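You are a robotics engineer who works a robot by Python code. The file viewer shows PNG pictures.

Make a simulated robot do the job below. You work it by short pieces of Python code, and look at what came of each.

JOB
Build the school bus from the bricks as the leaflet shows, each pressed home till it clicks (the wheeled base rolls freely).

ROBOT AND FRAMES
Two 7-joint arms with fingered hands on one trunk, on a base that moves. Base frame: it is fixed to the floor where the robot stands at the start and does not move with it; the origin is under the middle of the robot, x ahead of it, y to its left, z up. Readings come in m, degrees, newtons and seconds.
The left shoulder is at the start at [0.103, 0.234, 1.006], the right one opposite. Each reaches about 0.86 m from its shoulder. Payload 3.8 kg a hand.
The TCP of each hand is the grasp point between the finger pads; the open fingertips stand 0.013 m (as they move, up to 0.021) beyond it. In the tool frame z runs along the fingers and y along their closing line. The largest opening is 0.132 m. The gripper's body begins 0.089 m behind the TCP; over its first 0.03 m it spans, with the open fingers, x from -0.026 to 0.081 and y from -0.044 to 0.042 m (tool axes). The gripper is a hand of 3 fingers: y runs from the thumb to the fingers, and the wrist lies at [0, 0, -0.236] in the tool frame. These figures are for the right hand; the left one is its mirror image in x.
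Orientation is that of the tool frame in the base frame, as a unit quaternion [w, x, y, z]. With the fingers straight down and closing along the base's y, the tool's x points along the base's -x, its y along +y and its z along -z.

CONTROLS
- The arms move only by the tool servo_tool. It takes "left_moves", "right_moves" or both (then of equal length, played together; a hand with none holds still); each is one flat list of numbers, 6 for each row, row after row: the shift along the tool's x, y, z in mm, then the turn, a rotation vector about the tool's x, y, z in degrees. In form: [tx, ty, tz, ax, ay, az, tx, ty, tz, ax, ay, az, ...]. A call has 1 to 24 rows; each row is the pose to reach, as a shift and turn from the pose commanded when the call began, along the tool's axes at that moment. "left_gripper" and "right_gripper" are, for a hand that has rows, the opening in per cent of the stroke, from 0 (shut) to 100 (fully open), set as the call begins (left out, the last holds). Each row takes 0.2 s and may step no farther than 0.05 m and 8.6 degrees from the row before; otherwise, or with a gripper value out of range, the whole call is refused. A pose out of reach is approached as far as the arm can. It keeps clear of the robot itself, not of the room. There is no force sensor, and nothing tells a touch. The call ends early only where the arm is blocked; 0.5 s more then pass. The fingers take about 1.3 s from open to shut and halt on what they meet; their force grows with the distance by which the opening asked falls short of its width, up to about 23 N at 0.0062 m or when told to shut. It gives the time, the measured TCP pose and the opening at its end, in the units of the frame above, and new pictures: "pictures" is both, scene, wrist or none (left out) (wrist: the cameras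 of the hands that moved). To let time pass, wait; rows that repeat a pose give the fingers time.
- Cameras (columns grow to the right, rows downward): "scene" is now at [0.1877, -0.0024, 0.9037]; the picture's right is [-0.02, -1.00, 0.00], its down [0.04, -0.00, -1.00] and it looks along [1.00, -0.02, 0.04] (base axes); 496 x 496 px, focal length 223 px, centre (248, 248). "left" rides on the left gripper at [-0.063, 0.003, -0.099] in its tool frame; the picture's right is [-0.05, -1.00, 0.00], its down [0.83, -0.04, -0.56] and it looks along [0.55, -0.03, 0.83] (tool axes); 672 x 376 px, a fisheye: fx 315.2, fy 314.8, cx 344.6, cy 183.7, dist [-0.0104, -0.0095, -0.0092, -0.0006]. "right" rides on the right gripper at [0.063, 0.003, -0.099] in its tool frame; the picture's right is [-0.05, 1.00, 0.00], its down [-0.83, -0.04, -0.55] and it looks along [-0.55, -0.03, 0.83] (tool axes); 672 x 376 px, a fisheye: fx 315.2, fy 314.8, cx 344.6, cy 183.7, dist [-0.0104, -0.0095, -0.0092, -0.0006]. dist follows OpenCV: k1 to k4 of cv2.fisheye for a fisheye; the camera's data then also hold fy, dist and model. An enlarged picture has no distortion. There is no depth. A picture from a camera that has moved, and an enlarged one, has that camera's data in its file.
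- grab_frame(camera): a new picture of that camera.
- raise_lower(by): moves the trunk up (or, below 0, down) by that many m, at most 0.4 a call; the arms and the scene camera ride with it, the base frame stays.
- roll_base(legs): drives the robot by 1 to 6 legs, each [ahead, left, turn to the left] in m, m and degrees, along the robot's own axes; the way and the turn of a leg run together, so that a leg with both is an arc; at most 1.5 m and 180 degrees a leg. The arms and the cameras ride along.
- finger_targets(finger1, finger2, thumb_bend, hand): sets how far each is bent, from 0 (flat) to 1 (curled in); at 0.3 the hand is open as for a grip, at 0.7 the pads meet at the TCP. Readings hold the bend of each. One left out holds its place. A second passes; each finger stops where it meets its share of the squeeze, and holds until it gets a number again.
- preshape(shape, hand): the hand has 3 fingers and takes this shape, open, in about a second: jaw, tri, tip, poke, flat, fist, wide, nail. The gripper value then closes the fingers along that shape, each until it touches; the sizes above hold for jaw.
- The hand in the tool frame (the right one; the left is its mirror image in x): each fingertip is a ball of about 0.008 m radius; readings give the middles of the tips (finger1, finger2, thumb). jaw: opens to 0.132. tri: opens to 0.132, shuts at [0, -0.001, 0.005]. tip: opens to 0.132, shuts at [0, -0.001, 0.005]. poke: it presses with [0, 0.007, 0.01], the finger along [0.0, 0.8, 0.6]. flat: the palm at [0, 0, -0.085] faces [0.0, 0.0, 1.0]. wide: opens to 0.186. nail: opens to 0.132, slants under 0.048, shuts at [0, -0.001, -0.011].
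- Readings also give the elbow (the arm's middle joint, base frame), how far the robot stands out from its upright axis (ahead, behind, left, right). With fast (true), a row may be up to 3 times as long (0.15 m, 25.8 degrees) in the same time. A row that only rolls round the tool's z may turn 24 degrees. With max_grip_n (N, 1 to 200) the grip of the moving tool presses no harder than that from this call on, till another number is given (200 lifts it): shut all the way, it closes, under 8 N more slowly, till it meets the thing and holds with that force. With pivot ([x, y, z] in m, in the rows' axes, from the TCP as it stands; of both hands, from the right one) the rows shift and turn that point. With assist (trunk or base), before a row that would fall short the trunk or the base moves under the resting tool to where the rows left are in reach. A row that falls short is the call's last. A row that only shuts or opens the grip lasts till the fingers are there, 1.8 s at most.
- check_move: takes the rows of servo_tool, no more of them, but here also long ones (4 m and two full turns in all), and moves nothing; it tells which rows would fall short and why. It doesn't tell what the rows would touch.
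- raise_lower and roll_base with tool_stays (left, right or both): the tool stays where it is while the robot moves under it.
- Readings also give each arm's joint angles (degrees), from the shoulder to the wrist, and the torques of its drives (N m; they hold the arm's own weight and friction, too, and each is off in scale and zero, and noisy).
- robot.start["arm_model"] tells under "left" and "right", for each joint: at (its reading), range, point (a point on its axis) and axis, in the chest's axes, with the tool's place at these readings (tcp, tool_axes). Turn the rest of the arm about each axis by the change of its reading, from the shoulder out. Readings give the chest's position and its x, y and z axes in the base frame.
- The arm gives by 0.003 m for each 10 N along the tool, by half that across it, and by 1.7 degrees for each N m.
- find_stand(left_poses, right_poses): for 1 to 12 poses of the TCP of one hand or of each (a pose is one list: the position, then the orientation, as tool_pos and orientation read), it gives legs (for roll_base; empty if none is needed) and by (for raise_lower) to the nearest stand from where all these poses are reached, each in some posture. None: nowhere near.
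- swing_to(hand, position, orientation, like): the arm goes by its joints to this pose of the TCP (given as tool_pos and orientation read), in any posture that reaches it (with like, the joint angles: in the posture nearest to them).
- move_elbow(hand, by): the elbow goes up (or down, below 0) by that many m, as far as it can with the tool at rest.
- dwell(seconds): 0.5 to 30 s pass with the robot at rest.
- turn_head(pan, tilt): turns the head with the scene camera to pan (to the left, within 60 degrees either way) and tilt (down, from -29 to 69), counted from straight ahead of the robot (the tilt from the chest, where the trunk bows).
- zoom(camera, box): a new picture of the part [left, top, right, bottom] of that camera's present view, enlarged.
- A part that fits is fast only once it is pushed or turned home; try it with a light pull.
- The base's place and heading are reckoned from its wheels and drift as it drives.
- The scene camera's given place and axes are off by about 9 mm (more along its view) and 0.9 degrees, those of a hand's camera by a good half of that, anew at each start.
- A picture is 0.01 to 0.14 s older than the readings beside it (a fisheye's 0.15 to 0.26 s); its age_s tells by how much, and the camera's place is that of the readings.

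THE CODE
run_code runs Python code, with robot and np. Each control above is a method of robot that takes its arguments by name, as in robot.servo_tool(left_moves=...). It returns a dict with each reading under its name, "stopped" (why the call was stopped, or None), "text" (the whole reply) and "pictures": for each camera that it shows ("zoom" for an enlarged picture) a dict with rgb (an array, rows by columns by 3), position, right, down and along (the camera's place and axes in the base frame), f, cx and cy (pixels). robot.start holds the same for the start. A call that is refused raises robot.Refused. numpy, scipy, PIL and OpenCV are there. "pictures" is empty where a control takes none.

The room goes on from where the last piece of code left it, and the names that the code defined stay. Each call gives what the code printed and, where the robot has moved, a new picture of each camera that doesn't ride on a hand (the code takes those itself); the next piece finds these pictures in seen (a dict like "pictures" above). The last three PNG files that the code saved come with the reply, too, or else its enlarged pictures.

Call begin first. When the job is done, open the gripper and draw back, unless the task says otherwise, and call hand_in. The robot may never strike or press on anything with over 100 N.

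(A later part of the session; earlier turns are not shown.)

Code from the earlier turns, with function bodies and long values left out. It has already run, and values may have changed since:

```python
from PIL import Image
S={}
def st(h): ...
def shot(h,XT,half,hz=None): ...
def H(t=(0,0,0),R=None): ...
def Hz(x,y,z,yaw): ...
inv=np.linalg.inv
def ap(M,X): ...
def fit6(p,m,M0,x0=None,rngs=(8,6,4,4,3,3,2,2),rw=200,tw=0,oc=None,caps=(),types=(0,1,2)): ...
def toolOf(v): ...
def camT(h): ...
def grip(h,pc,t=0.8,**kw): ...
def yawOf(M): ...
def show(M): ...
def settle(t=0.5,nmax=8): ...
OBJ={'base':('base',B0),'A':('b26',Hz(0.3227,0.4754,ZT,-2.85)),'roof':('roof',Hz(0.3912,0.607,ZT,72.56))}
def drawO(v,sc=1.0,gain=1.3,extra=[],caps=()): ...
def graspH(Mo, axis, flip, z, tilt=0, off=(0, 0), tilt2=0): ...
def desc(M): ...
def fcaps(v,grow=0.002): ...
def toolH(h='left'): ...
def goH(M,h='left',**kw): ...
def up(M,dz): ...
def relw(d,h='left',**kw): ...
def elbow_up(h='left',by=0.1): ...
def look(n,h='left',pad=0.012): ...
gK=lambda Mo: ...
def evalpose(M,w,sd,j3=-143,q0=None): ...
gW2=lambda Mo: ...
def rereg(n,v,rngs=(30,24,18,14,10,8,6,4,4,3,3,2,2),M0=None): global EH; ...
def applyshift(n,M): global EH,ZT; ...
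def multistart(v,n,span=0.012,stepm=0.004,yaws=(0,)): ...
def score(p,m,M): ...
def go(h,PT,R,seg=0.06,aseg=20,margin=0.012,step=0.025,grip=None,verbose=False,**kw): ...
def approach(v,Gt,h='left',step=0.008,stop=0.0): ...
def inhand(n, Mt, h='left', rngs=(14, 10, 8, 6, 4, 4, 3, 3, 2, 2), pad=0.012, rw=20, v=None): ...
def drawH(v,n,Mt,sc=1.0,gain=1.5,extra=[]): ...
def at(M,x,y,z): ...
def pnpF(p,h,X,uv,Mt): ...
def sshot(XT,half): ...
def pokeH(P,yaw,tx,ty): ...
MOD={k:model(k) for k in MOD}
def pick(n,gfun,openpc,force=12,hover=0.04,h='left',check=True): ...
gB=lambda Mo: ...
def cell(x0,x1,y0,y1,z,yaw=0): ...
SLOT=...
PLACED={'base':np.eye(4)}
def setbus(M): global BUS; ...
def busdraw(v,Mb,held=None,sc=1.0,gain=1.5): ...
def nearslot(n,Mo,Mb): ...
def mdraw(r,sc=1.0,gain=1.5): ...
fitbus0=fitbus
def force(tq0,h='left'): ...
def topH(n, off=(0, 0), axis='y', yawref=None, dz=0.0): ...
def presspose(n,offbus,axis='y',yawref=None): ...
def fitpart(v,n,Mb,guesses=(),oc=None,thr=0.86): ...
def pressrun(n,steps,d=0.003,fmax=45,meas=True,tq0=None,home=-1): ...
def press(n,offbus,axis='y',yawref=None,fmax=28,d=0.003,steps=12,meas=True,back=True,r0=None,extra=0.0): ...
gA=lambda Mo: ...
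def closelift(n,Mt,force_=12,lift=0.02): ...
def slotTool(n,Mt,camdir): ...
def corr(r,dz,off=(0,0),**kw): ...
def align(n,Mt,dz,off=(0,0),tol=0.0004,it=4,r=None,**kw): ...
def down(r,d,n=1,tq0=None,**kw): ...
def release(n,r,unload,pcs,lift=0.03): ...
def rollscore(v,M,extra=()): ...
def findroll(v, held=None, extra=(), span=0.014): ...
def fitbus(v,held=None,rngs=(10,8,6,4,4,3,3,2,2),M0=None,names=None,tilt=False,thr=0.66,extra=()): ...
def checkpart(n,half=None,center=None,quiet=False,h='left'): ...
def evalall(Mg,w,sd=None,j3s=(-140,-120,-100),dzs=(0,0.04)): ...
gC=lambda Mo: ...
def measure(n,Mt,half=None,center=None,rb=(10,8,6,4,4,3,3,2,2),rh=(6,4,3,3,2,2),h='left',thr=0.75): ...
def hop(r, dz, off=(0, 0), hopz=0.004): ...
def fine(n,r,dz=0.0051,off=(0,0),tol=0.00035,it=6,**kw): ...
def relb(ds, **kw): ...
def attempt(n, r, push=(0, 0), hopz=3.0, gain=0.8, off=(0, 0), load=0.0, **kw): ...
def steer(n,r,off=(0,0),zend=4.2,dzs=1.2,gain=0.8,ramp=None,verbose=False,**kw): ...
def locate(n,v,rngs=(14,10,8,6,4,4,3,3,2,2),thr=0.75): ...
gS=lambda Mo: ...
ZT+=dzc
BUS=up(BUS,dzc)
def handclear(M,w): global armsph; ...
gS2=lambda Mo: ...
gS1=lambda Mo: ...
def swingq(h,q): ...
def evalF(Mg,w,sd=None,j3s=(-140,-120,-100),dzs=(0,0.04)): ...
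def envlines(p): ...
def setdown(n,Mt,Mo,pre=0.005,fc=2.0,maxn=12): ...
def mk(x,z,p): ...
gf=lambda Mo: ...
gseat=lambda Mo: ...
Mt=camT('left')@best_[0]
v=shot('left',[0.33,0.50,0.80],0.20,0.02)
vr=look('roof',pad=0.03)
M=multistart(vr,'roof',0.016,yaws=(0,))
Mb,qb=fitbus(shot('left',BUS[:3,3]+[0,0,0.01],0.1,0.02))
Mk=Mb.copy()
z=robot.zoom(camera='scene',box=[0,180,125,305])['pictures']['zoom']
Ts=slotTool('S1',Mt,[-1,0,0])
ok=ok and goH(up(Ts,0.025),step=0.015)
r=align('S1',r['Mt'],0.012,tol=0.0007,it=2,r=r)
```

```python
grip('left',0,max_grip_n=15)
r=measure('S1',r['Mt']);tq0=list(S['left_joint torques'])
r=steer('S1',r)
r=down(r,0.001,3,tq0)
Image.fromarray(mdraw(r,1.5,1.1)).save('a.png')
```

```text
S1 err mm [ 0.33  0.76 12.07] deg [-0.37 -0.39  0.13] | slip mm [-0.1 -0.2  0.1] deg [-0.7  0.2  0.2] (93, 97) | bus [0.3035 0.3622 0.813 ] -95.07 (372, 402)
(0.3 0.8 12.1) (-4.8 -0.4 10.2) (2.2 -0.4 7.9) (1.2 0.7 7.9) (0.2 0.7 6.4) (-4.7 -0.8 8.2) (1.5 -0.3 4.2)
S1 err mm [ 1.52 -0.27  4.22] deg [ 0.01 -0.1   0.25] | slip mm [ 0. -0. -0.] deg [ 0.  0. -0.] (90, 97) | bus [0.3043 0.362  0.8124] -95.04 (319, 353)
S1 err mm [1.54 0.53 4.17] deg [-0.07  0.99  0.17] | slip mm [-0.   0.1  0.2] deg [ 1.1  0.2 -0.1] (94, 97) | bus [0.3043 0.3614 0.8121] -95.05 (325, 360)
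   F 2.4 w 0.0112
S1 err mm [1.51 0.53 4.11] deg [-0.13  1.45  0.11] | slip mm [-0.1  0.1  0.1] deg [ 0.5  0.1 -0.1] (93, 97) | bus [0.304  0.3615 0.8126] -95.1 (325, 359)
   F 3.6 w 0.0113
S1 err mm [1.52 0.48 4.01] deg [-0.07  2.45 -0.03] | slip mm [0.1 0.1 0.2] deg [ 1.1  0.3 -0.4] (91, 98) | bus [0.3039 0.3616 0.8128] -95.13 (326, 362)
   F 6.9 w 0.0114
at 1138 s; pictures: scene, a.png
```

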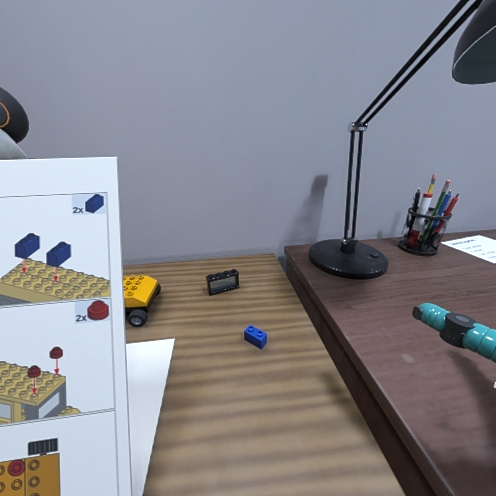

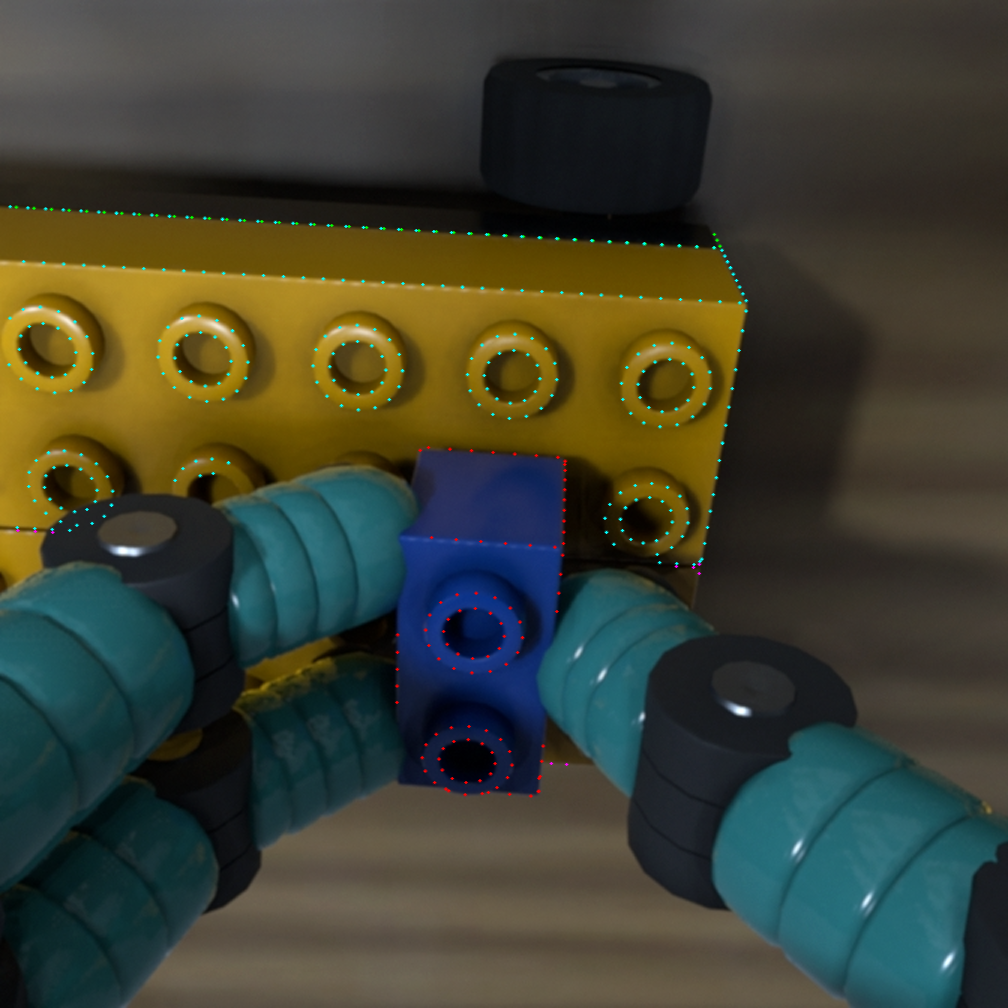

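```python
relw([0,0,0.020],step=0.003);settle();r=measure('S1',r['Mt']);st('left')
Rb=BUS[:3,:3];P0=toolH()[:3,3].copy();cmd=np.zeros(3)
for d in[(0,0,-1.5),(0,0,-1.5),(0,-0.6,-1.5),(0,0,-1.5),(0,0.6,-1.5),(0,0,-1.5),(1,0,0),(-1,0,0)]:
    q0=np.array(S['left_joint angles']);relb([d],step=0.002);a=Rb.T@(toolH()[:3,3]-P0)*1000;n_=settle();cmd+=d
    print(d,'cmd',cmd,'first',a.round(1),'meas',(Rb.T@(toolH()[:3,3]-P0)*1000).round(1),n_,'dq',(np.array(S['left_joint angles'])-q0).round(1),np.round(S['chest position'],4))
```

```text
S1 err mm [ 2.91 -0.12 20.31] deg [-0.22  1.25  0.16] | slip mm [-0.1 -0.4 -0.6] deg [-1.3 -0.1  0.2] (94, 99) | bus [0.3032 0.363  0.8127] -95.16 (438, 474)
left T [0.3077 0.4155 0.87  ] z [ 0.004 -0.013 -1.   ] yaw 175.3 elb [0.129 0.593 1.273] w 0.0113 q [104.8, 78.8, -120.8, 97.7, 106.1, -53.7, -44.0] ('leaf', 0.053)
(0, 0, -1.5) cmd [ 0.   0.  -1.5] first [-0.1  0.3  0. ] meas [-0.1  0.3  0. ] 0 dq [-0.1 -0.1  0.  -0.1 -0.1  0.2  0.1] [0.6397 0.1215 1.1762]
(0, 0, -1.5) cmd [ 0.  0. -3.] first [ 0.6 -1.2 -3. ] meas [ 0.7 -1.  -2.9] 1 dq [-0.3 -0.1 -0.1  0.2 -0.2  0.3  0.2] [0.6397 0.1215 1.1762]
(0, -0.6, -1.5) cmd [ 0.  -0.6 -4.5] first [-0.  -0.7 -4.5] meas [-0.  -0.6 -4.4] 0 dq [-0.1  0.   0.  -0.1 -0.1  0.1  0. ] [0.6397 0.1215 1.1762]
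(0, 0, -1.5) cmd [ 0.  -0.6 -6. ] first [ 0.  -0.7 -6.7] meas [ 0.2 -0.6 -6.5] 0 dq [-0.3 -0.2  0.  -0.1  0.   0.2  0. ] [0.6397 0.1215 1.1762]
(0, 0.6, -1.5) cmd [ 0.   0.  -7.5] first [ 0.5 -0.3 -8.3] meas [ 0.5 -0.1 -8.2] 0 dq [-0.2 -0.2  0.1 -0.3  0.1  0.1 -0.1] [0.6397 0.1215 1.1762]
(0, 0, -1.5) cmd [ 0.  0. -9.] first [ 0.4  1.3 -8.2] meas [ 0.4  1.3 -8.2] 0 dq [-0.1 -0.1  0.   0.  -0.1  0.1  0. ] [0.6397 0.1215 1.1762]
(1, 0, 0) cmd [ 1.  0. -9.] first [ 0.4  1.3 -8.2] meas [ 0.4  1.4 -8.2] 0 dq [0. 0. 0. 0. 0. 0. 0.] [0.6397 0.1215 1.1762]
(-1, 0, 0) cmd [ 0.  0. -9.] first [-1.   1.4 -8.5] meas [-0.9  1.3 -8.4] 0 dq [-0.1  0.   0.  -0.1  0.   0.1  0. ] [0.6397 0.1215 1.1762]
at 1154 s; pictures: scene, 1873_zoom.png
```

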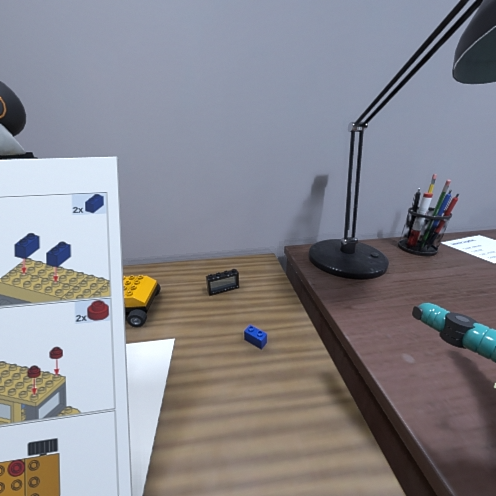

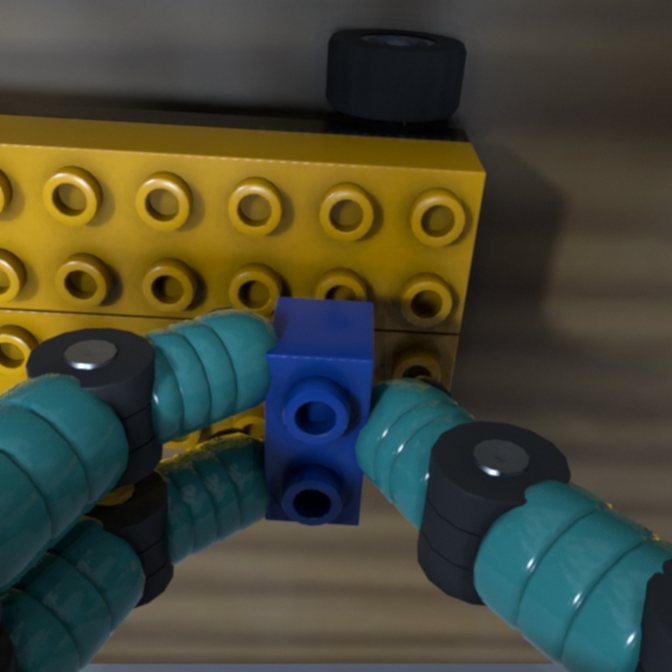

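```python
def land(n,r,tries=4,tol=0.8,off=(0,0),**kw):
    for k in range(tries):
        r=steer(n,r,off=off,**kw)
        e=r['e']*1000
        if np.abs(e[:2]).max()<tol or e[2]<3.5: return r,True
        relb([[0,0,2.0],[-e[0]*0.7,-e[1]*0.7,4.5]],step=0.002);settle();r=measure(n,r['Mt'],**{k:x for k,x in kw.items() if k in('half','center')})
    return r,False
r=measure('S1',r['Mt']);r=align('S1',r['Mt'],0.011,tol=0.0008,it=2,r=r);tq0=list(S['left_joint torques'])
r,ok=land('S1',r);print(ok)
if ok: r=down(r,0.001,3,tq0)
st('left')
Image.fromarray(mdraw(r,1.5,1.1)).save('a.png')
```

```text
S1 err mm [ 2.86 -0.19 11.13] deg [-0.13  0.66  0.24] | slip mm [-0.  -0.1 -0.1] deg [-0.6 -0.1  0.1] (92, 96) | bus [0.3045 0.3626 0.8132] -95.22 (364, 398)
S1 err mm [ 0.19 -1.07 11.23] deg [-0.09  0.23  0.23] | slip mm [-0.  0.  0.] deg [ 0. -0. -0.] (93, 97) | bus [0.3047 0.3635 0.8131] -95.11 (355, 390)
S1 err mm [-0.72  0.96 11.27] deg [ 0.49  0.11 -0.33] | slip mm [ 0. -0. -0.] deg [-0.  -0.1 -0. ] (90, 96) | bus [0.3044 0.3623 0.8127] -95.09 (358, 400)
(-0.7 1.0 11.3) (-0.7 1.0 9.9) (0.3 -0.0 7.2) (0.3 0.0 6.3) (-0.1 0.0 4.8) (-0.1 0.0 4.7) (-0.1 -0.0 4.8) (0.0 -0.1 3.7)
S1 err mm [ 0.03 -0.1   3.73] deg [ 0.41  0.12 -0.29] | slip mm [-0.  0. -0.] deg [-0.   0.1  0. ] (91, 96) | bus [0.3048 0.362  0.8127] -95.1 (320, 354)
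True
S1 err mm [ 0.06 -0.08  3.26] deg [ 0.56  0.15 -0.33] | slip mm [ 0.1 -0.   0.2] deg [-0.  -0.2 -0. ] (90, 97) | bus [0.3038 0.3621 0.8126] -95.07 (314, 347)
   F 2.5 w 0.0107
S1 err mm [ 0.04 -0.09  3.11] deg [-0.13  0.19 -0.3 ] | slip mm [-0.3 -0.   0.1] deg [ 0.   0.6 -0. ] (92, 98) | bus [0.3038 0.362  0.8126] -95.16 (312, 348)
   F 1.5 w 0.0107
S1 err mm [ 0.02 -0.08  2.88] deg [-0.52  0.28 -0.25] | slip mm [-0.1  0.   0.2] deg [0.1 0.4 0.1] (92, 98) | bus [0.3046 0.3623 0.8131] -95.09 (316, 348)
   F 2.6 w 0.0107
left T [0.3095 0.4178 0.8533] z [ 0.01  -0.025 -1.   ] yaw 174.8 elb [0.134 0.59  1.262] w 0.0107 q [102.0, 78.2, -120.3, 96.8, 105.3, -51.1, -44.9] ('leaf', 0.062)
at 1172 s; pictures: scene, a.png
```

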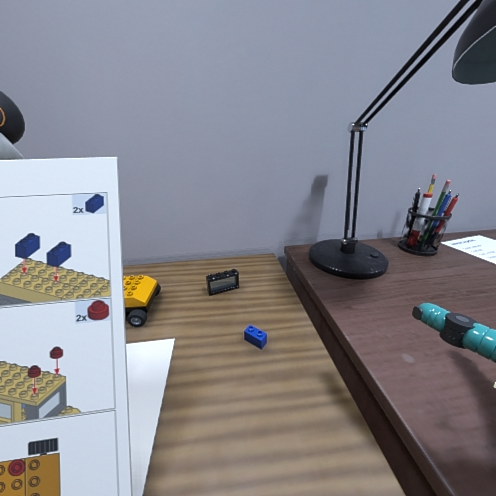

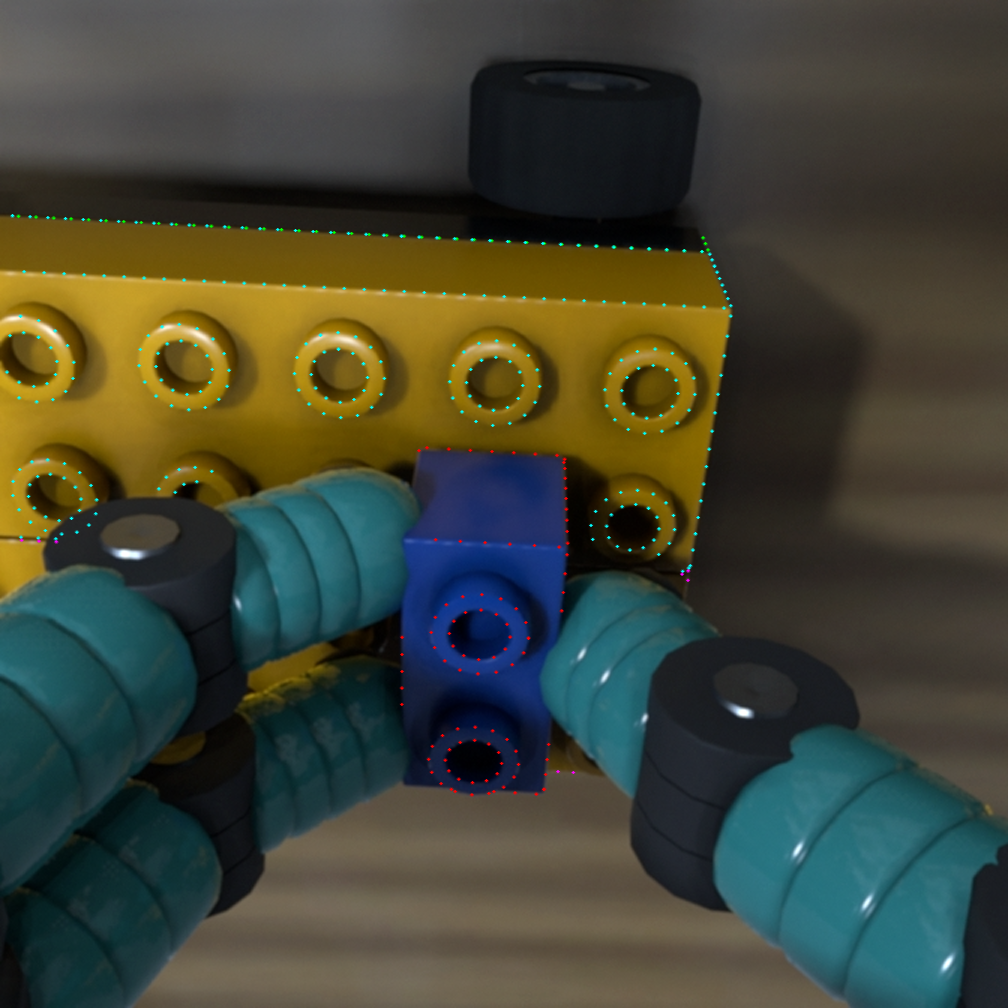

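```python
def pressin(r,tq0,d=0.0015,fmax=16,n=12,zdone=0.35,extra=2,**kw):
    tot=0;k=0
    for i in range(n):
        r=down(r,d,1,tq0,**kw);tot+=d
        if r['e'][2]*1000<zdone:
            k+=1
            if k>extra: break
        if force(tq0)>fmax: break
    return r,tot
r,tot=pressin(r,tq0,fmax=15)
print(tot,ap(inv(r['Mt']),np.array(S['left_fingertips'])).round(4).tolist())
Image.fromarray(mdraw(r,1.5,1.1)).save('a.png')
```

```text
S1 err mm [ 0.04 -0.02  1.32] deg [-0.12  0.07 -0.31] | slip mm [ 0.2 -0.  -0. ] deg [-0.1 -0.4 -0.1] (91, 98) | bus [0.3029 0.3618 0.8125] -95.11 (310, 339)
   F 2.8 w 0.0107
S1 err mm [-5.16  0.09  0.66] deg [ 0.7   0.2  -0.32] | slip mm [ 0.5  0.  -0.3] deg [ 0.1 -0.7 -0. ] (87, 97) | bus [0.3039 0.3567 0.8125] -95.03 (180, 298)
   F 3.8 w 0.0107
S1 err mm [-0.03  0.22  0.15] deg [ 0.69  0.37 -0.27] | slip mm [-0.  -0.1  0.1] deg [ 0.1  0.  -0. ] (90, 96) | bus [0.3033 0.3619 0.8123] -95.14 (303, 328)
   F 7.5 w 0.0108
S1 err mm [-0.06  0.28 -0.03] deg [ 0.42  0.43 -0.18] | slip mm [-0.  -0.1  0. ] deg [0.1 0.2 0.1] (90, 98) | bus [0.3037 0.3608 0.8125] -95.24 (298, 327)
   F 7.6 w 0.0112
S1 err mm [-0.06  0.31 -0.08] deg [ 0.51  0.34 -0.22] | slip mm [ 0.  -0.1  0.7] deg [-0.   0.1 -0. ] (88, 98) | bus [0.3044 0.3599 0.8119] -95.21 (293, 319)
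   F 10.5 w 0.0137
0.0075 [[-0.0119, -0.0136, 0.0127], [0.0125, -0.0143, 0.0127], [0.0001, 0.0138, 0.0137]]
at 1181 s; pictures: scene, a.png
```

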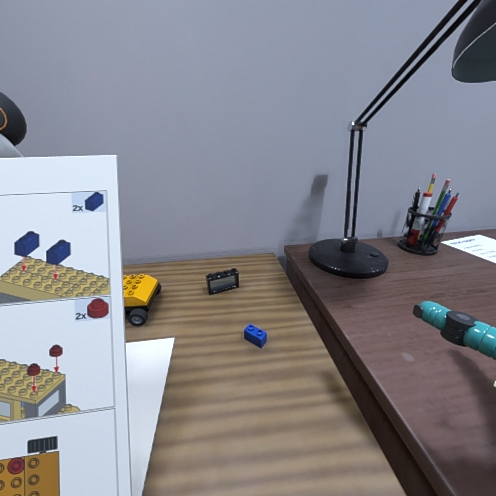

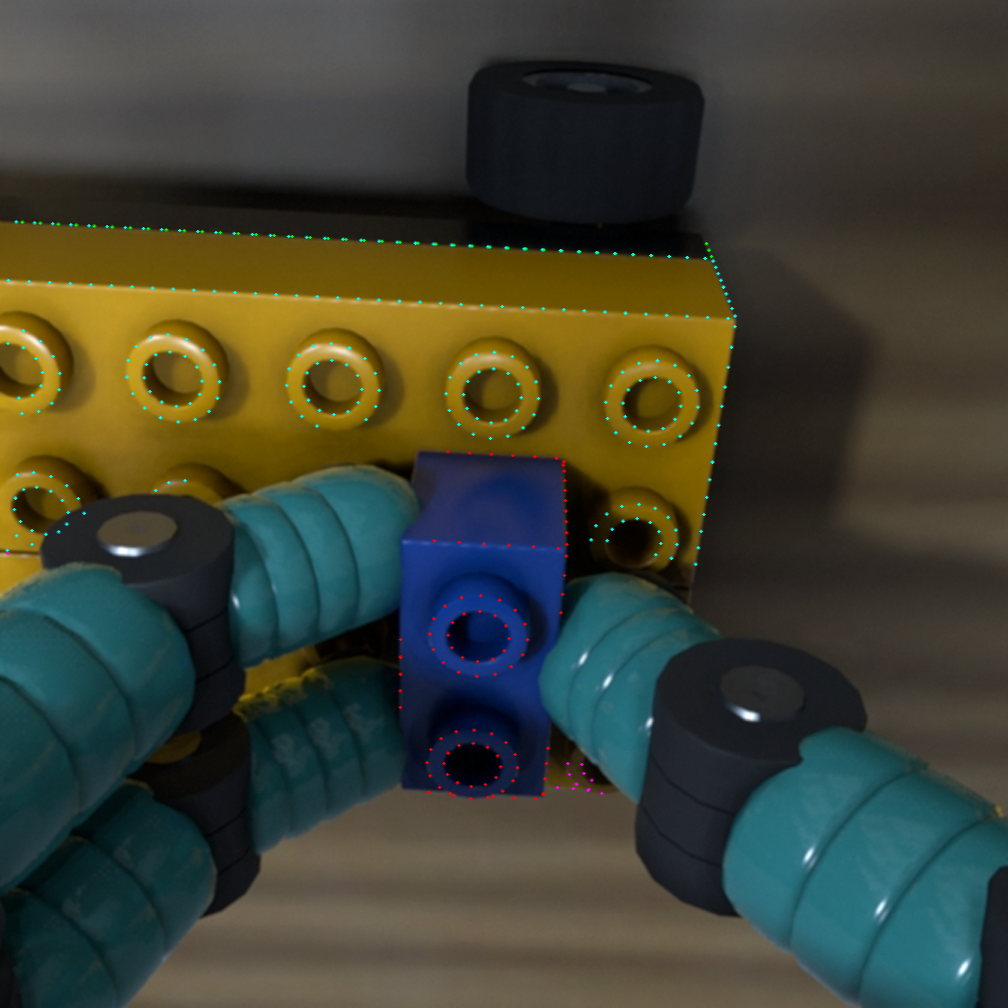

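```python
r=release('S1',r,0.004,(13,18),lift=0.025)
Image.fromarray(mdraw(r,1.5,1.1)).save('a.png')
```

```text
S1 err mm [-0.08  0.35 -0.18] deg [ 0.44  0.37 -0.2 ] | slip mm [ 0.1  0.2 -0.2] deg [0.1 0.  0. ] (90, 98) | bus [0.3044 0.3601 0.8119] -95.2 (304, 326)
S1 seat(bus axes) mm [-0.07 -0.05  0.39] deg [0.26 0.78 0.16] (109, 129) | bus [0.3043 0.3645 0.8129] -95.23 (439, 487)
at 1190 s; pictures: scene, a.png
```

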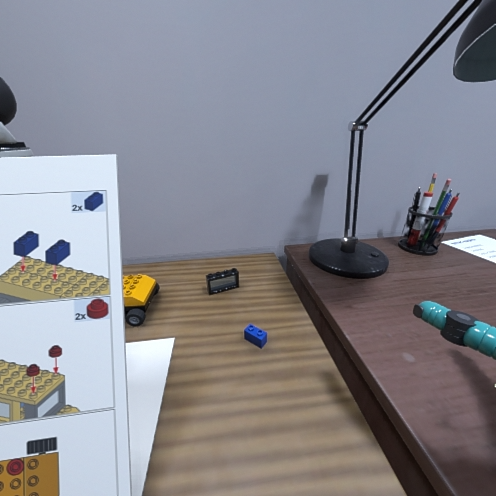

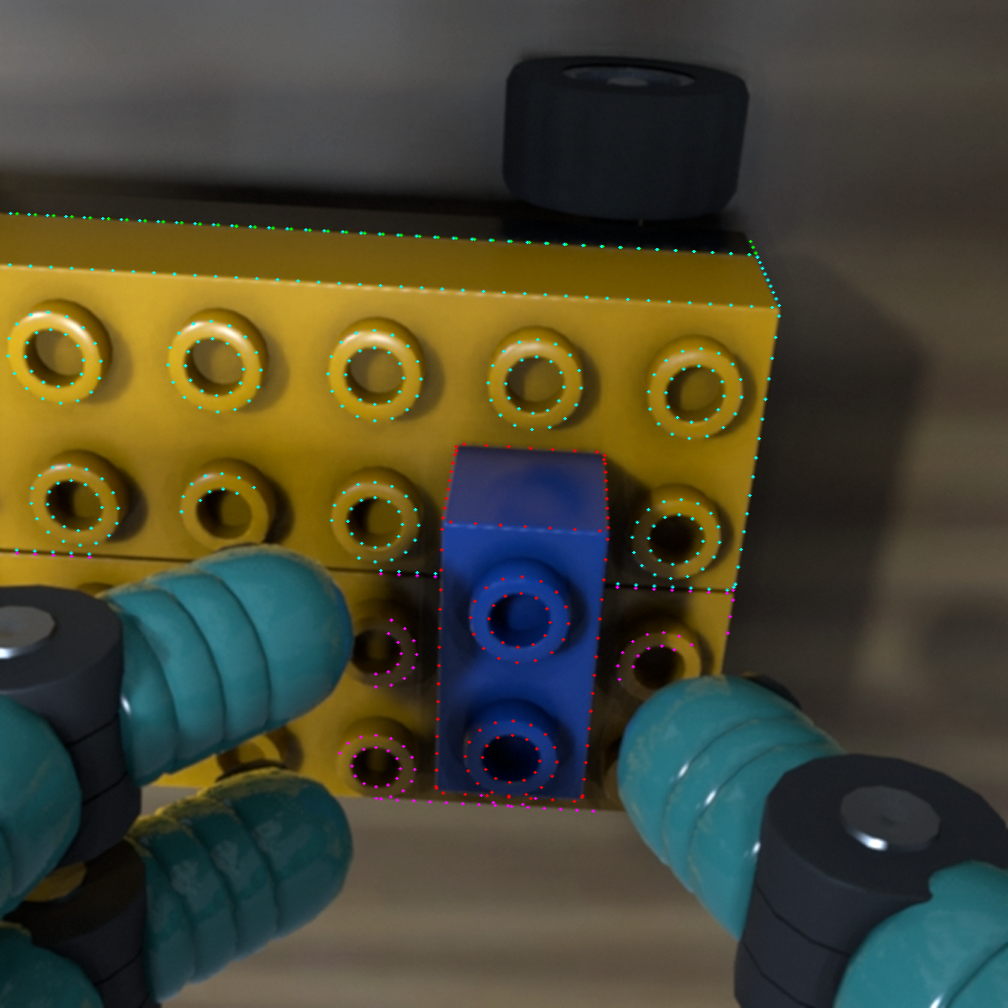

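```python
_fitbusOld=fitbus
def fitbus(v,held=None,rngs=(10,8,6,4,4,3,3,2,2),M0=None,names=None,tilt=False,thr=0.8,extra=()):
    M0_=BUS if M0 is None else M0
    bst=fitbus0(v,held,rngs,M0_,names,tilt);ql=lambda b:b[1][0]/b[1][1]
    if ql(bst)<thr:
        for d in[(0,0),(.002,0),(-.002,0),(0,.0017),(0,-.0017),(.004,0),(-.004,0)]:
            b=fitbus0(v,held,(5,4,3,3,2,2),M0_@H([d[0],d[1],0]),names,tilt)
            if ql(b)>ql(bst):bst=b
            if ql(bst)>thr+0.02:break
    if ql(bst)<thr-0.1:
        b=_fitbusOld(v,held,rngs,M0,names,tilt,0.7,extra)
        if ql(b)>ql(bst):bst=b
    return bst
grip('left',0,max_grip_n=23)
r=press('S1',(0,0),axis='y',fmax=14,d=0.002,steps=10,meas=False)
Image.fromarray(mdraw(r,1.5,1.1)).save('a.png')
```

```text
S1 seat(bus axes) mm [ 0.11 -0.8   2.29] deg [-0.48  0.42  0.11] (29, 30) | bus [0.3043 0.3644 0.813 ] -95.23 (390, 419)
  F -0.0 tcpz 0.8719 tips [ 0.0007  0.0045  0.0016  0.0034 -0.0026  0.0024]
  F 0.4 tcpz 0.8706 tips [ 0.0007  0.0045  0.0016  0.0034 -0.0026  0.0024]
  F -0.1 tcpz 0.8685 tips [ 0.0007  0.0045  0.0016  0.0034 -0.0026  0.0024]
  F 4.3 tcpz 0.8675 tips [ 0.0007  0.0029  0.0016  0.0034 -0.0026  0.0024]
  F 8.2 tcpz 0.8674 tips [ 0.0003  0.0035  0.0016  0.0034 -0.0026  0.0024]
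  F 11.4 tcpz 0.8671 tips [ 0.0003  0.0035  0.0016  0.0034 -0.0023  0.0008]
  F 13.2 tcpz 0.8666 tips [ 0.0003  0.0035  0.0016  0.0034 -0.0023  0.0008]
  F 18.6 tcpz 0.8661 tips [ 0.0003  0.0035  0.0016  0.0034 -0.0011  0.0015]
S1 seat(bus axes) mm [ 0.03 -0.74  2.3 ] deg [-0.64  0.04  0.2 ] (38, 40) | bus [0.304  0.3642 0.8129] -95.26 (465, 494)
at 1214 s; pictures: scene, a.png
```

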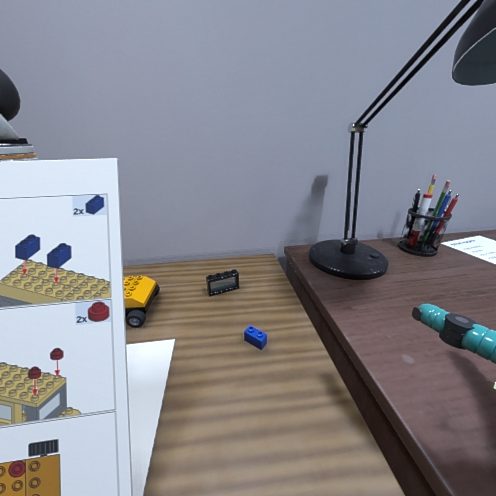

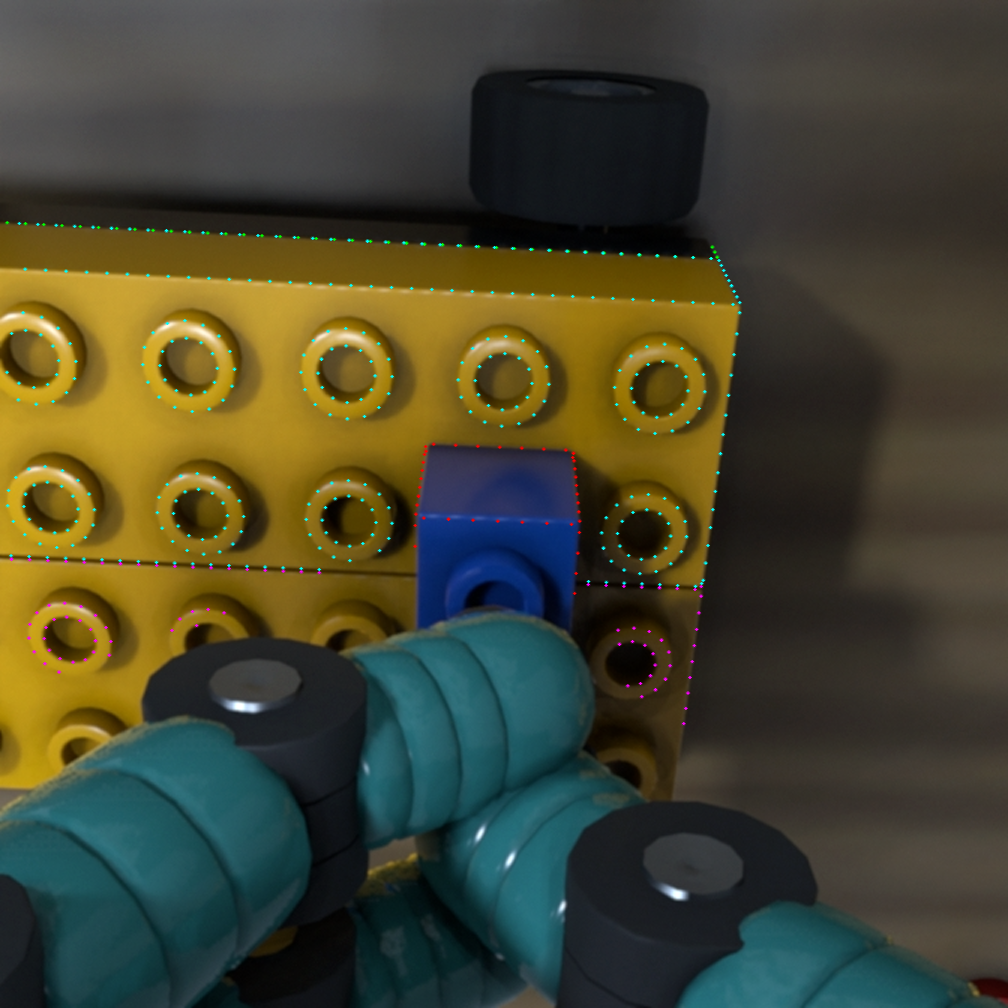

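```python
relw([0,0,0.01]);grip('left',40);OBJ['S1']=('b12',BUS@SLOT['S1']);r=checkpart('S1')
PLACED['S1']=inv(r['Mb'])@r['L'];setbus(BUS)
Gq=gseat(OBJ['S2'][1]);print(desc(Gq),evalF(Gq,0.028))
T1=toolH();ok=goH(at(T1,0.31,0.33,0.93)) and goH(at(Gq,0.27,0.16,0.93));elbow_up();grip('left',21,max_grip_n=12)
ok=ok and goH(up(Gq,0.045));settle();st('left')
v=look('S2',pad=0.025);M=multistart(v,'S2',0.01);OBJ['S2']=('b12',H([0,0,ZT-M[2,3]])@M)
Image.fromarray(drawO(v,1.2)).save('a.png')
```

```text
S1 seat(bus axes) mm [0.02 0.06 0.19] deg [ 0.37 -0.05  0.06] (112, 130) | bus [0.3042 0.3647 0.8123] -95.24 (594, 644)
p [0.2024 0.115  0.7989] z [ 0. -0. -1.] cam side [-0.7  -0.71 -0.  ] [(-140, (0.051, 'leaf'), [119, 20, -140, 87, 134, -31, 31]), (-120, (0.031, 'leaf'), [107, 31, -120, 88, 107, -46, 45]), (-100, (0.007, 'leaf'), [93, 36, -100, 88, 90, -62, 48])]
left T [0.2683 0.1613 0.9299] z [ 0.007  0.    -1.   ] yaw -134.2 elb [0.134 0.348 1.358] w 0.0529 q [130.5, 35.6, -140.8, 88.3, 142.9, -45.4, 14.4] ('leaf', 0.071)
left T [0.2021 0.114  0.843 ] z [-0.    -0.003 -1.   ] yaw -134.7 elb [0.155 0.325 1.285] w 0.0293 q [117.4, 30.4, -127.3, 91.2, 119.3, -42.7, 39.5] ('leaf', 0.069)
S2 xyz [0.1926 0.115  0.7794] yaw 44.83 tilt(zaxis) [-0.26  0.02] [(127, 150)]
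at 1232 s; pictures: scene, a.png
```

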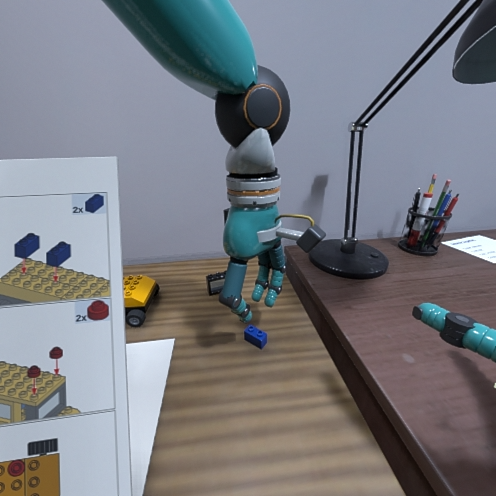

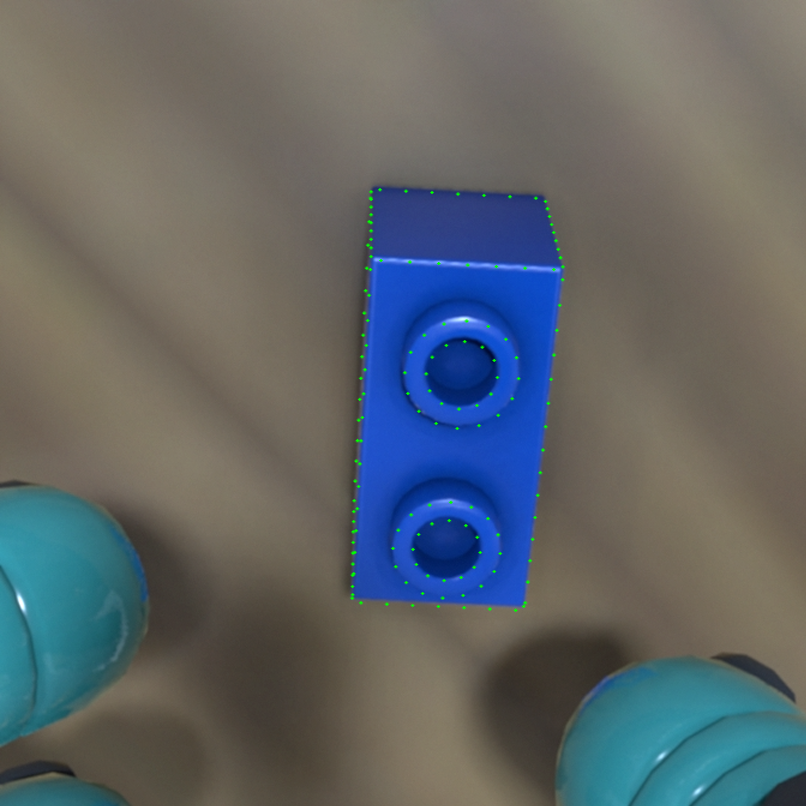

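```python
def inhand(n,Mt,h='left',rngs=(14,10,8,6,4,4,3,3,2,2),pad=0.012,rw=20,v=None,thr=0.75):
    k=OBJ[n][0];m=MOD[k]
    if v is None: v=shot(h,ap(toolH(h)@Mt,np.array([[0,0,m['h']*0.7]]))[0],max(m['a'],0.012)+pad,m['h']/2+0.005)
    M0=inv(camT(h))@Mt;caps=fcaps(v);M,x,q=fit6(v,m,M0,rngs=rngs,rw=rw,caps=caps)
    if q[0]/q[1]<thr:
        for d,rg in[((0,0,0),(24,16,10,8,6,4,3,2,2)),((0,0,0),(6,4,3,2,2))]+[(d,rngs) for d in[(0,.0015,0),(0,-.0015,0),(.0015,0,0),(-.0015,0,0),(0,0,.002),(0,0,-.002),(0,.003,0),(0,-.003,0)]]:
            M2,x2,q2=fit6(v,m,M0,np.r_[d,0,0,0],rngs=rg,rw=rw,caps=caps)
            if q2[0]/q2[1]>q[0]/q[1]: M,x,q=M2,x2,q2
            if q[0]/q[1]>thr+0.08:break
    Mt2=camT(h)@M;print('inhand',n,'d mm',(x[:3]*1000).round(2),'deg',np.degrees(x[3:]).round(2),q,'| world',show(toolOf(v)@Mt2));return Mt2,v
OBJ['S2']=('b12',Hz(*OBJ['S2'][1][:3,3],yawOf(OBJ['S2'][1])))
gseat=lambda Mo:graspH(Mo,'y',-1,0.0147,0)
Mt,v=pick('S2',gseat,21);print(ap(inv(Mt),np.array(S['left_fingertips'])).round(4).tolist())
Mt,vb=closelift('S2',Mt,14,lift=0.03)
Ts=slotTool('S2',Mt,[-1,0,0]);T1=toolH()
ok=goH(at(T1,0.25,0.14,0.93)) and goH(at(Ts,0.31,0.30,0.94));elbow_up()
ok=ok and goH(up(Ts,0.05),step=0.02) and goH(up(Ts,0.025),step=0.01);settle();st('left')
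r=measure('S2',Mt)
r=align('S2',r['Mt'],0.012,tol=0.0008,it=2,r=r)
Image.fromarray(mdraw(r,1.5,1.1)).save('a.png')
```

```text
S2 xyz [0.1925 0.115  0.7795] yaw 44.79 tilt(zaxis) [0. 0.] shift mm [-0.1 -0.  -0.6] [(120, 150)]
parts ('K', 0.094)
left T [0.1919 0.1168 0.7992] z [-0.003 -0.002 -1.   ] yaw -135.1 elb [0.16  0.316 1.257] w 0.0293 q [112.4, 27.8, -127.8, 89.8, 114.0, -39.7, 43.0] ('leaf', 0.04)
S2 xyz [0.1921 0.1151 0.7804] yaw 44.89 tilt(zaxis) [0. 0.] shift mm [-0.4  0.1  0.3] [(98, 128)]
err in tool mm [-1.35  0.1  -0.7 ] [-0.03  0.22 -0.01]
S2 xyz [0.1921 0.1154 0.7801] yaw 44.92 tilt(zaxis) [0. 0.] shift mm [-0.4  0.4  0. ] [(101, 128)]
err in tool mm [-0.37 -0.79  0.81]
[[-0.0118, -0.0228, 0.0163], [0.0124, -0.0229, 0.0156], [0.0006, 0.0228, 0.0169]]
width 0.0135
inhand S2 d mm [-0.   -0.22  0.68] deg [ 1.38 -0.25  0.91] (77, 94) | world xyz [0.1922 0.1153 0.7808] yaw 45.77 tilt(zaxis) [ 0.79 -1.11]
inhand S2 d mm [0.06 0.03 0.06] deg [-0.04 -0.14 -0.02] (77, 94) | world xyz [0.1917 0.1147 0.8111] yaw 45.89 tilt(zaxis) [ 0.7  -1.21]
width 0.0135 tips in part [[-0.0121, -0.0137, 0.0146], [0.0122, -0.0134, 0.0151], [0.0016, 0.0134, 0.0165]]
left T [0.3092 0.2972 0.9381] z [ 0.    -0.026 -1.   ] yaw 173.9 elb [0.139 0.459 1.363] w 0.0128 q [130.9, 55.2, -146.6, 94.4, 136.4, -45.4, -49.3] ('leaf', 0.044)
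left T [0.3017 0.3744 0.8748] z [-0.001 -0.02  -1.   ] yaw 173.9 elb [0.142 0.56  1.289] w 0.0127 q [110.9, 72.9, -126.6, 98.3, 109.9, -50.8, -41.9] ('leaf', 0.048)
S2 err mm [-1.4  -3.48 22.6 ] deg [-0.96 -0.75 -0.64] | slip mm [-0.9 -0.2  0.5] deg [-0.9  0.8 -0.6] (88, 96) | bus [0.3045 0.3646 0.8132] -95.22 (819, 882)
S2 err mm [-0.2  -0.05 12.49] deg [-0.06  0.17  0.18] | slip mm [ 0.1  0.1 -0.1] deg [ 0.2  0.  -0.1] (91, 96) | bus [0.3044 0.3641 0.8124] -95.2 (705, 758)
at 1260 s; pictures: scene, a.png
```

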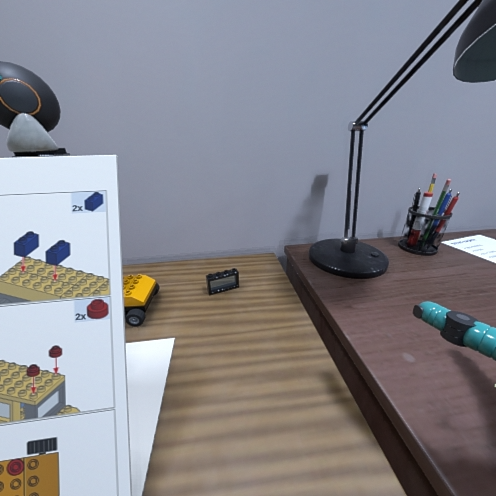

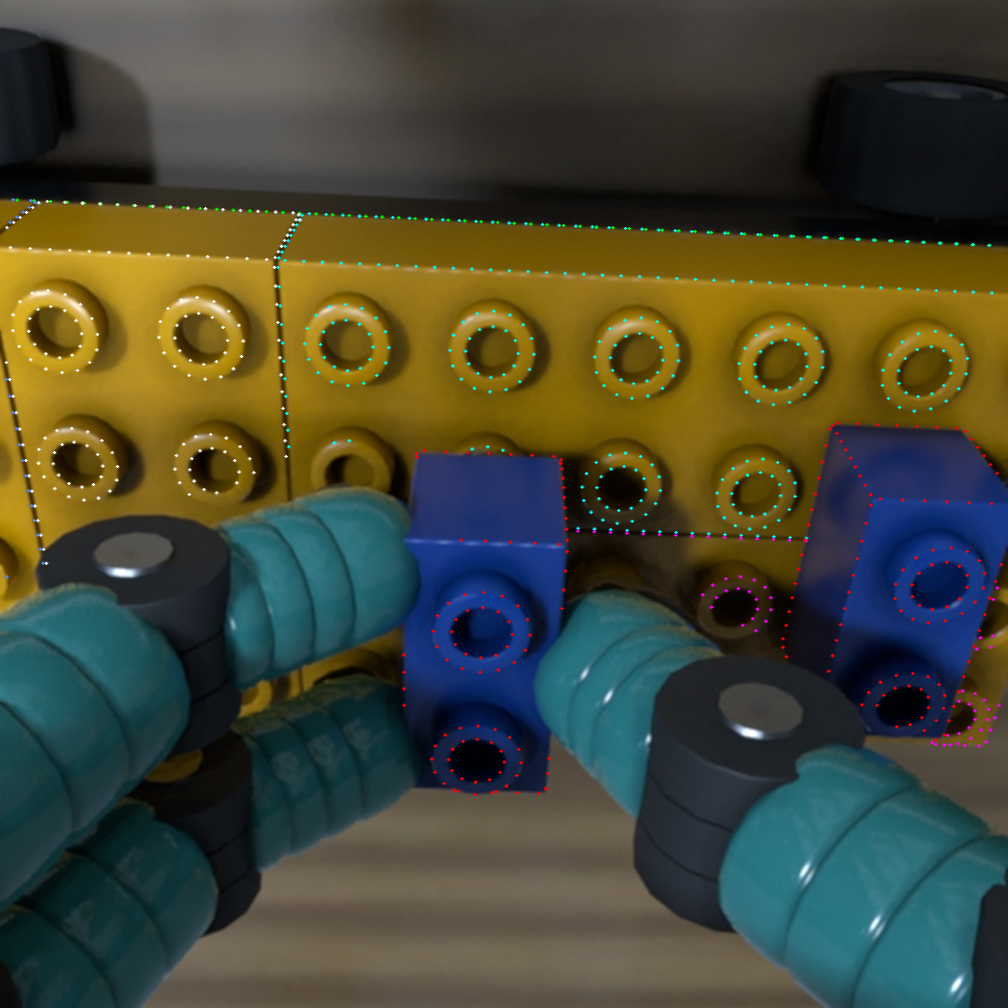

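```python
tq0=list(S['left_joint torques'])
r,ok=land('S2',r);print(ok)
if ok:
    r=down(r,0.001,2,tq0)
    if r['e'][2]<0.0036 and np.abs(r['e'][:2]).max()<0.0007:
        r,tot=pressin(r,tq0,fmax=14,extra=2)
print(ap(inv(r['Mt']),np.array(S['left_fingertips'])).round(4).tolist())
Image.fromarray(mdraw(r,1.5,1.1)).save('a.png')
```

```text
(-0.2 -0.1 12.5) (-0.3 -1.0 10.5) (-0.4 0.7 9.3) (-0.5 -0.4 7.8) (-0.4 -0.3 6.6) (0.7 0.7 4.5) (0.8 -0.3 4.2)
S2 err mm [ 0.85 -0.29  4.15] deg [-0.13  0.95  0.16] | slip mm [-0.   0.1  0.2] deg [ 0.4  0.1 -0.1] (94, 100) | bus [0.305  0.3652 0.8129] -95.28 (570, 611)
S2 err mm [-0.28  0.33  8.8 ] deg [-0.15  0.53  0.23] | slip mm [-0.1 -0.1 -0.1] deg [-0.4 -0.1  0.1] (95, 100) | bus [0.3039 0.3646 0.813 ] -95.23 (651, 694)
(-0.3 0.3 8.8) (-0.2 0.3 7.8) (0.7 0.3 6.8) (-0.3 0.4 5.8) (-0.4 -0.6 4.8) (-0.1 -0.1 4.3)
S2 err mm [-0.1  -0.05  4.3 ] deg [-0.1   0.62  0.21] | slip mm [-0.  0.  0.] deg [ 0.  0. -0.] (95, 100) | bus [0.304  0.3664 0.8127] -95.17 (585, 628)
True
S2 err mm [-6.22  0.28  2.25] deg [-1.13  0.62 -0.12] | slip mm [-0.4 -0.   0.1] deg [-0.   1.  -0.3] (94, 101) | bus [0.304  0.3586 0.8144] -95.17 (321, 595)
   F -0.5 w 0.0132
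S2 err mm [ 0.05 -0.06  3.03] deg [-1.04  0.95 -0.16] | slip mm [ 0.1 -0.   0.2] deg [ 0.3 -0.1 -0. ] (94, 98) | bus [0.305  0.3648 0.8126] -95.22 (579, 621)
   F 2.0 w 0.0131
S2 err mm [ 0.02 -0.04  1.98] deg [-1.06  1.1  -0.07] | slip mm [-0.   0.   0.1] deg [0.2 0.  0.1] (92, 98) | bus [0.3052 0.3644 0.8123] -95.14 (558, 597)
   F 2.7 w 0.0132
S2 err mm [-0.01  0.28  0.07] deg [-0.27  1.03 -0.07] | slip mm [ 0.4 -0.1 -0.2] deg [-0.1 -0.8  0. ] (90, 97) | bus [0.3051 0.3641 0.8121] -95.23 (527, 576)
   F 3.1 w 0.0132
S2 err mm [-0.08  0.29 -0.04] deg [0.32 0.91 0.05] | slip mm [ 0.2 -0.   0.1] deg [-0.1 -0.4  0.1] (88, 97) | bus [0.3051 0.3641 0.8126] -95.25 (503, 556)
   F 5.0 w 0.0132
S2 err mm [-0.07  0.27 -0.08] deg [0.32 0.4  0.07] | slip mm [-0.1 -0.1  0.2] deg [-0.5  0.1  0. ] (91, 98) | bus [0.305  0.3637 0.8128] -95.12 (505, 555)
   F 6.0 w 0.0132
[[-0.0112, -0.0136, 0.0144], [0.0128, -0.0131, 0.0143], [0.001, 0.0134, 0.0156]]
at 1289 s; pictures: scene, a.png
```

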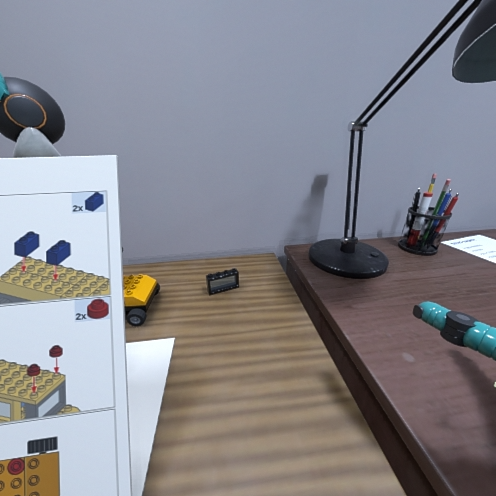

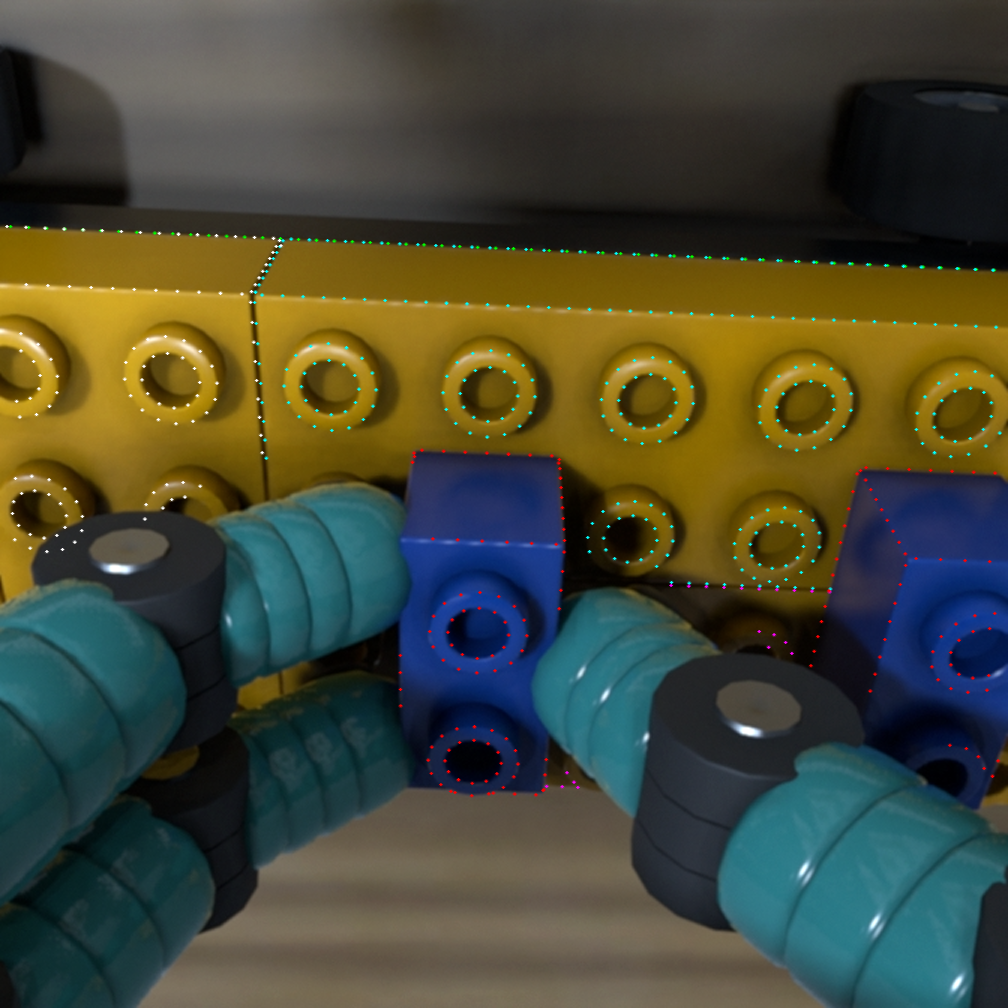

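```python
def fitbus(v,held=None,rngs=(10,8,6,4,4,3,3,2,2),M0=None,names=None,tilt=False,thr=0.8,extra=()):
    M0_=BUS if M0 is None else M0
    bst=fitbus0(v,held,rngs,M0_,names,tilt);ql=lambda b:b[1][0]/b[1][1]
    if ql(bst)<thr:
        ds=sorted([(a,b) for a in(0,.0014,-.0014,.003,-.003) for b in(0,.0012,-.0012)],key=lambda d:np.hypot(*d))
        for d in ds:
            b=fitbus0(v,held,(8,6,4,3,3,2,2),M0_@H([d[0],d[1],0.0007]),names,tilt)
            if ql(b)>ql(bst):bst=b
            if ql(bst)>thr+0.02:break
    if ql(bst)<thr-0.1:
        b=_fitbusOld(v,held,rngs,M0,names,tilt,0.7,extra)
        if ql(b)>ql(bst):bst=b
    return bst
r=down(r,0.0015,2,tq0)
r=release('S2',r,0.005,(14,18),lift=0.025)
r0=r;grip('left',0,max_grip_n=23)
r=press('S2',(0,0),axis='y',fmax=13,d=0.002,steps=10,meas=False,r0=r0)
relw([0,0,0.012]);grip('left',40);OBJ['S2']=('b12',BUS@SLOT['S2']);r=checkpart('S2')
Image.fromarray(mdraw(r,1.5,1.1)).save('a.png')
```

```text
S2 err mm [-0.1   0.38 -0.23] deg [0.37 0.47 0.09] | slip mm [0.  0.  0.1] deg [ 0.1 -0.   0. ] (87, 98) | bus [0.305  0.3642 0.8129] -95.13 (507, 556)
   F 7.6 w 0.0133
S2 err mm [-0.07  0.32 -0.14] deg [0.38 0.43 0.07] | slip mm [-0.1 -0.   0.3] deg [-0.  0. -0.] (86, 97) | bus [0.305  0.3633 0.8128] -95.13 (499, 554)
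   F 9.1 w 0.0133
S2 err mm [-0.08  0.34 -0.18] deg [0.33 0.46 0.08] | slip mm [ 0.1 -0.  -0.8] deg [-0.1 -0.1 -0. ] (87, 96) | bus [0.3047 0.3629 0.8132] -95.18 (519, 567)
S2 seat(bus axes) mm [-0.09  0.08  0.3 ] deg [0.45 0.37 0.35] (109, 130) | bus [0.3049 0.3641 0.8125] -95.12 (660, 705)
  F 0.2 tcpz 0.8726 tips [ 0.0007  0.0035  0.0013  0.0036 -0.0017  0.0015]
  F 0.2 tcpz 0.8707 tips [ 0.0007  0.0035  0.0013  0.0036 -0.0017  0.0015]
  F -0.1 tcpz 0.8683 tips [ 0.0007  0.0035  0.0013  0.0036 -0.0017  0.0015]
  F 2.3 tcpz 0.868 tips [ 0.0007  0.0035  0.0013  0.0036 -0.0017  0.0015]
  F 3.5 tcpz 0.8662 tips [ 0.0003  0.0024  0.001   0.003  -0.0017  0.0015]
  F 7.6 tcpz 0.8661 tips [ 0.0006  0.0024  0.001   0.0033 -0.003   0.0022]
  F 11.3 tcpz 0.8654 tips [ 0.0003  0.0028  0.0001  0.0027 -0.003   0.0022]
  F 13.4 tcpz 0.8653 tips [ 0.0003  0.0028  0.0001  0.0027 -0.003   0.0022]
S2 seat(bus axes) mm [ 0.02 -0.76  2.33] deg [-0.73  0.14  0.12] (36, 38) | bus [0.304  0.3613 0.8132] -95.11 (719, 769)
S2 seat(bus axes) mm [-0.05  0.1   0.16] deg [0.37 0.05 0.28] (108, 130) | bus [0.3045 0.3614 0.8131] -95.18 (884, 935)
at 1331 s; pictures: scene, a.png
```

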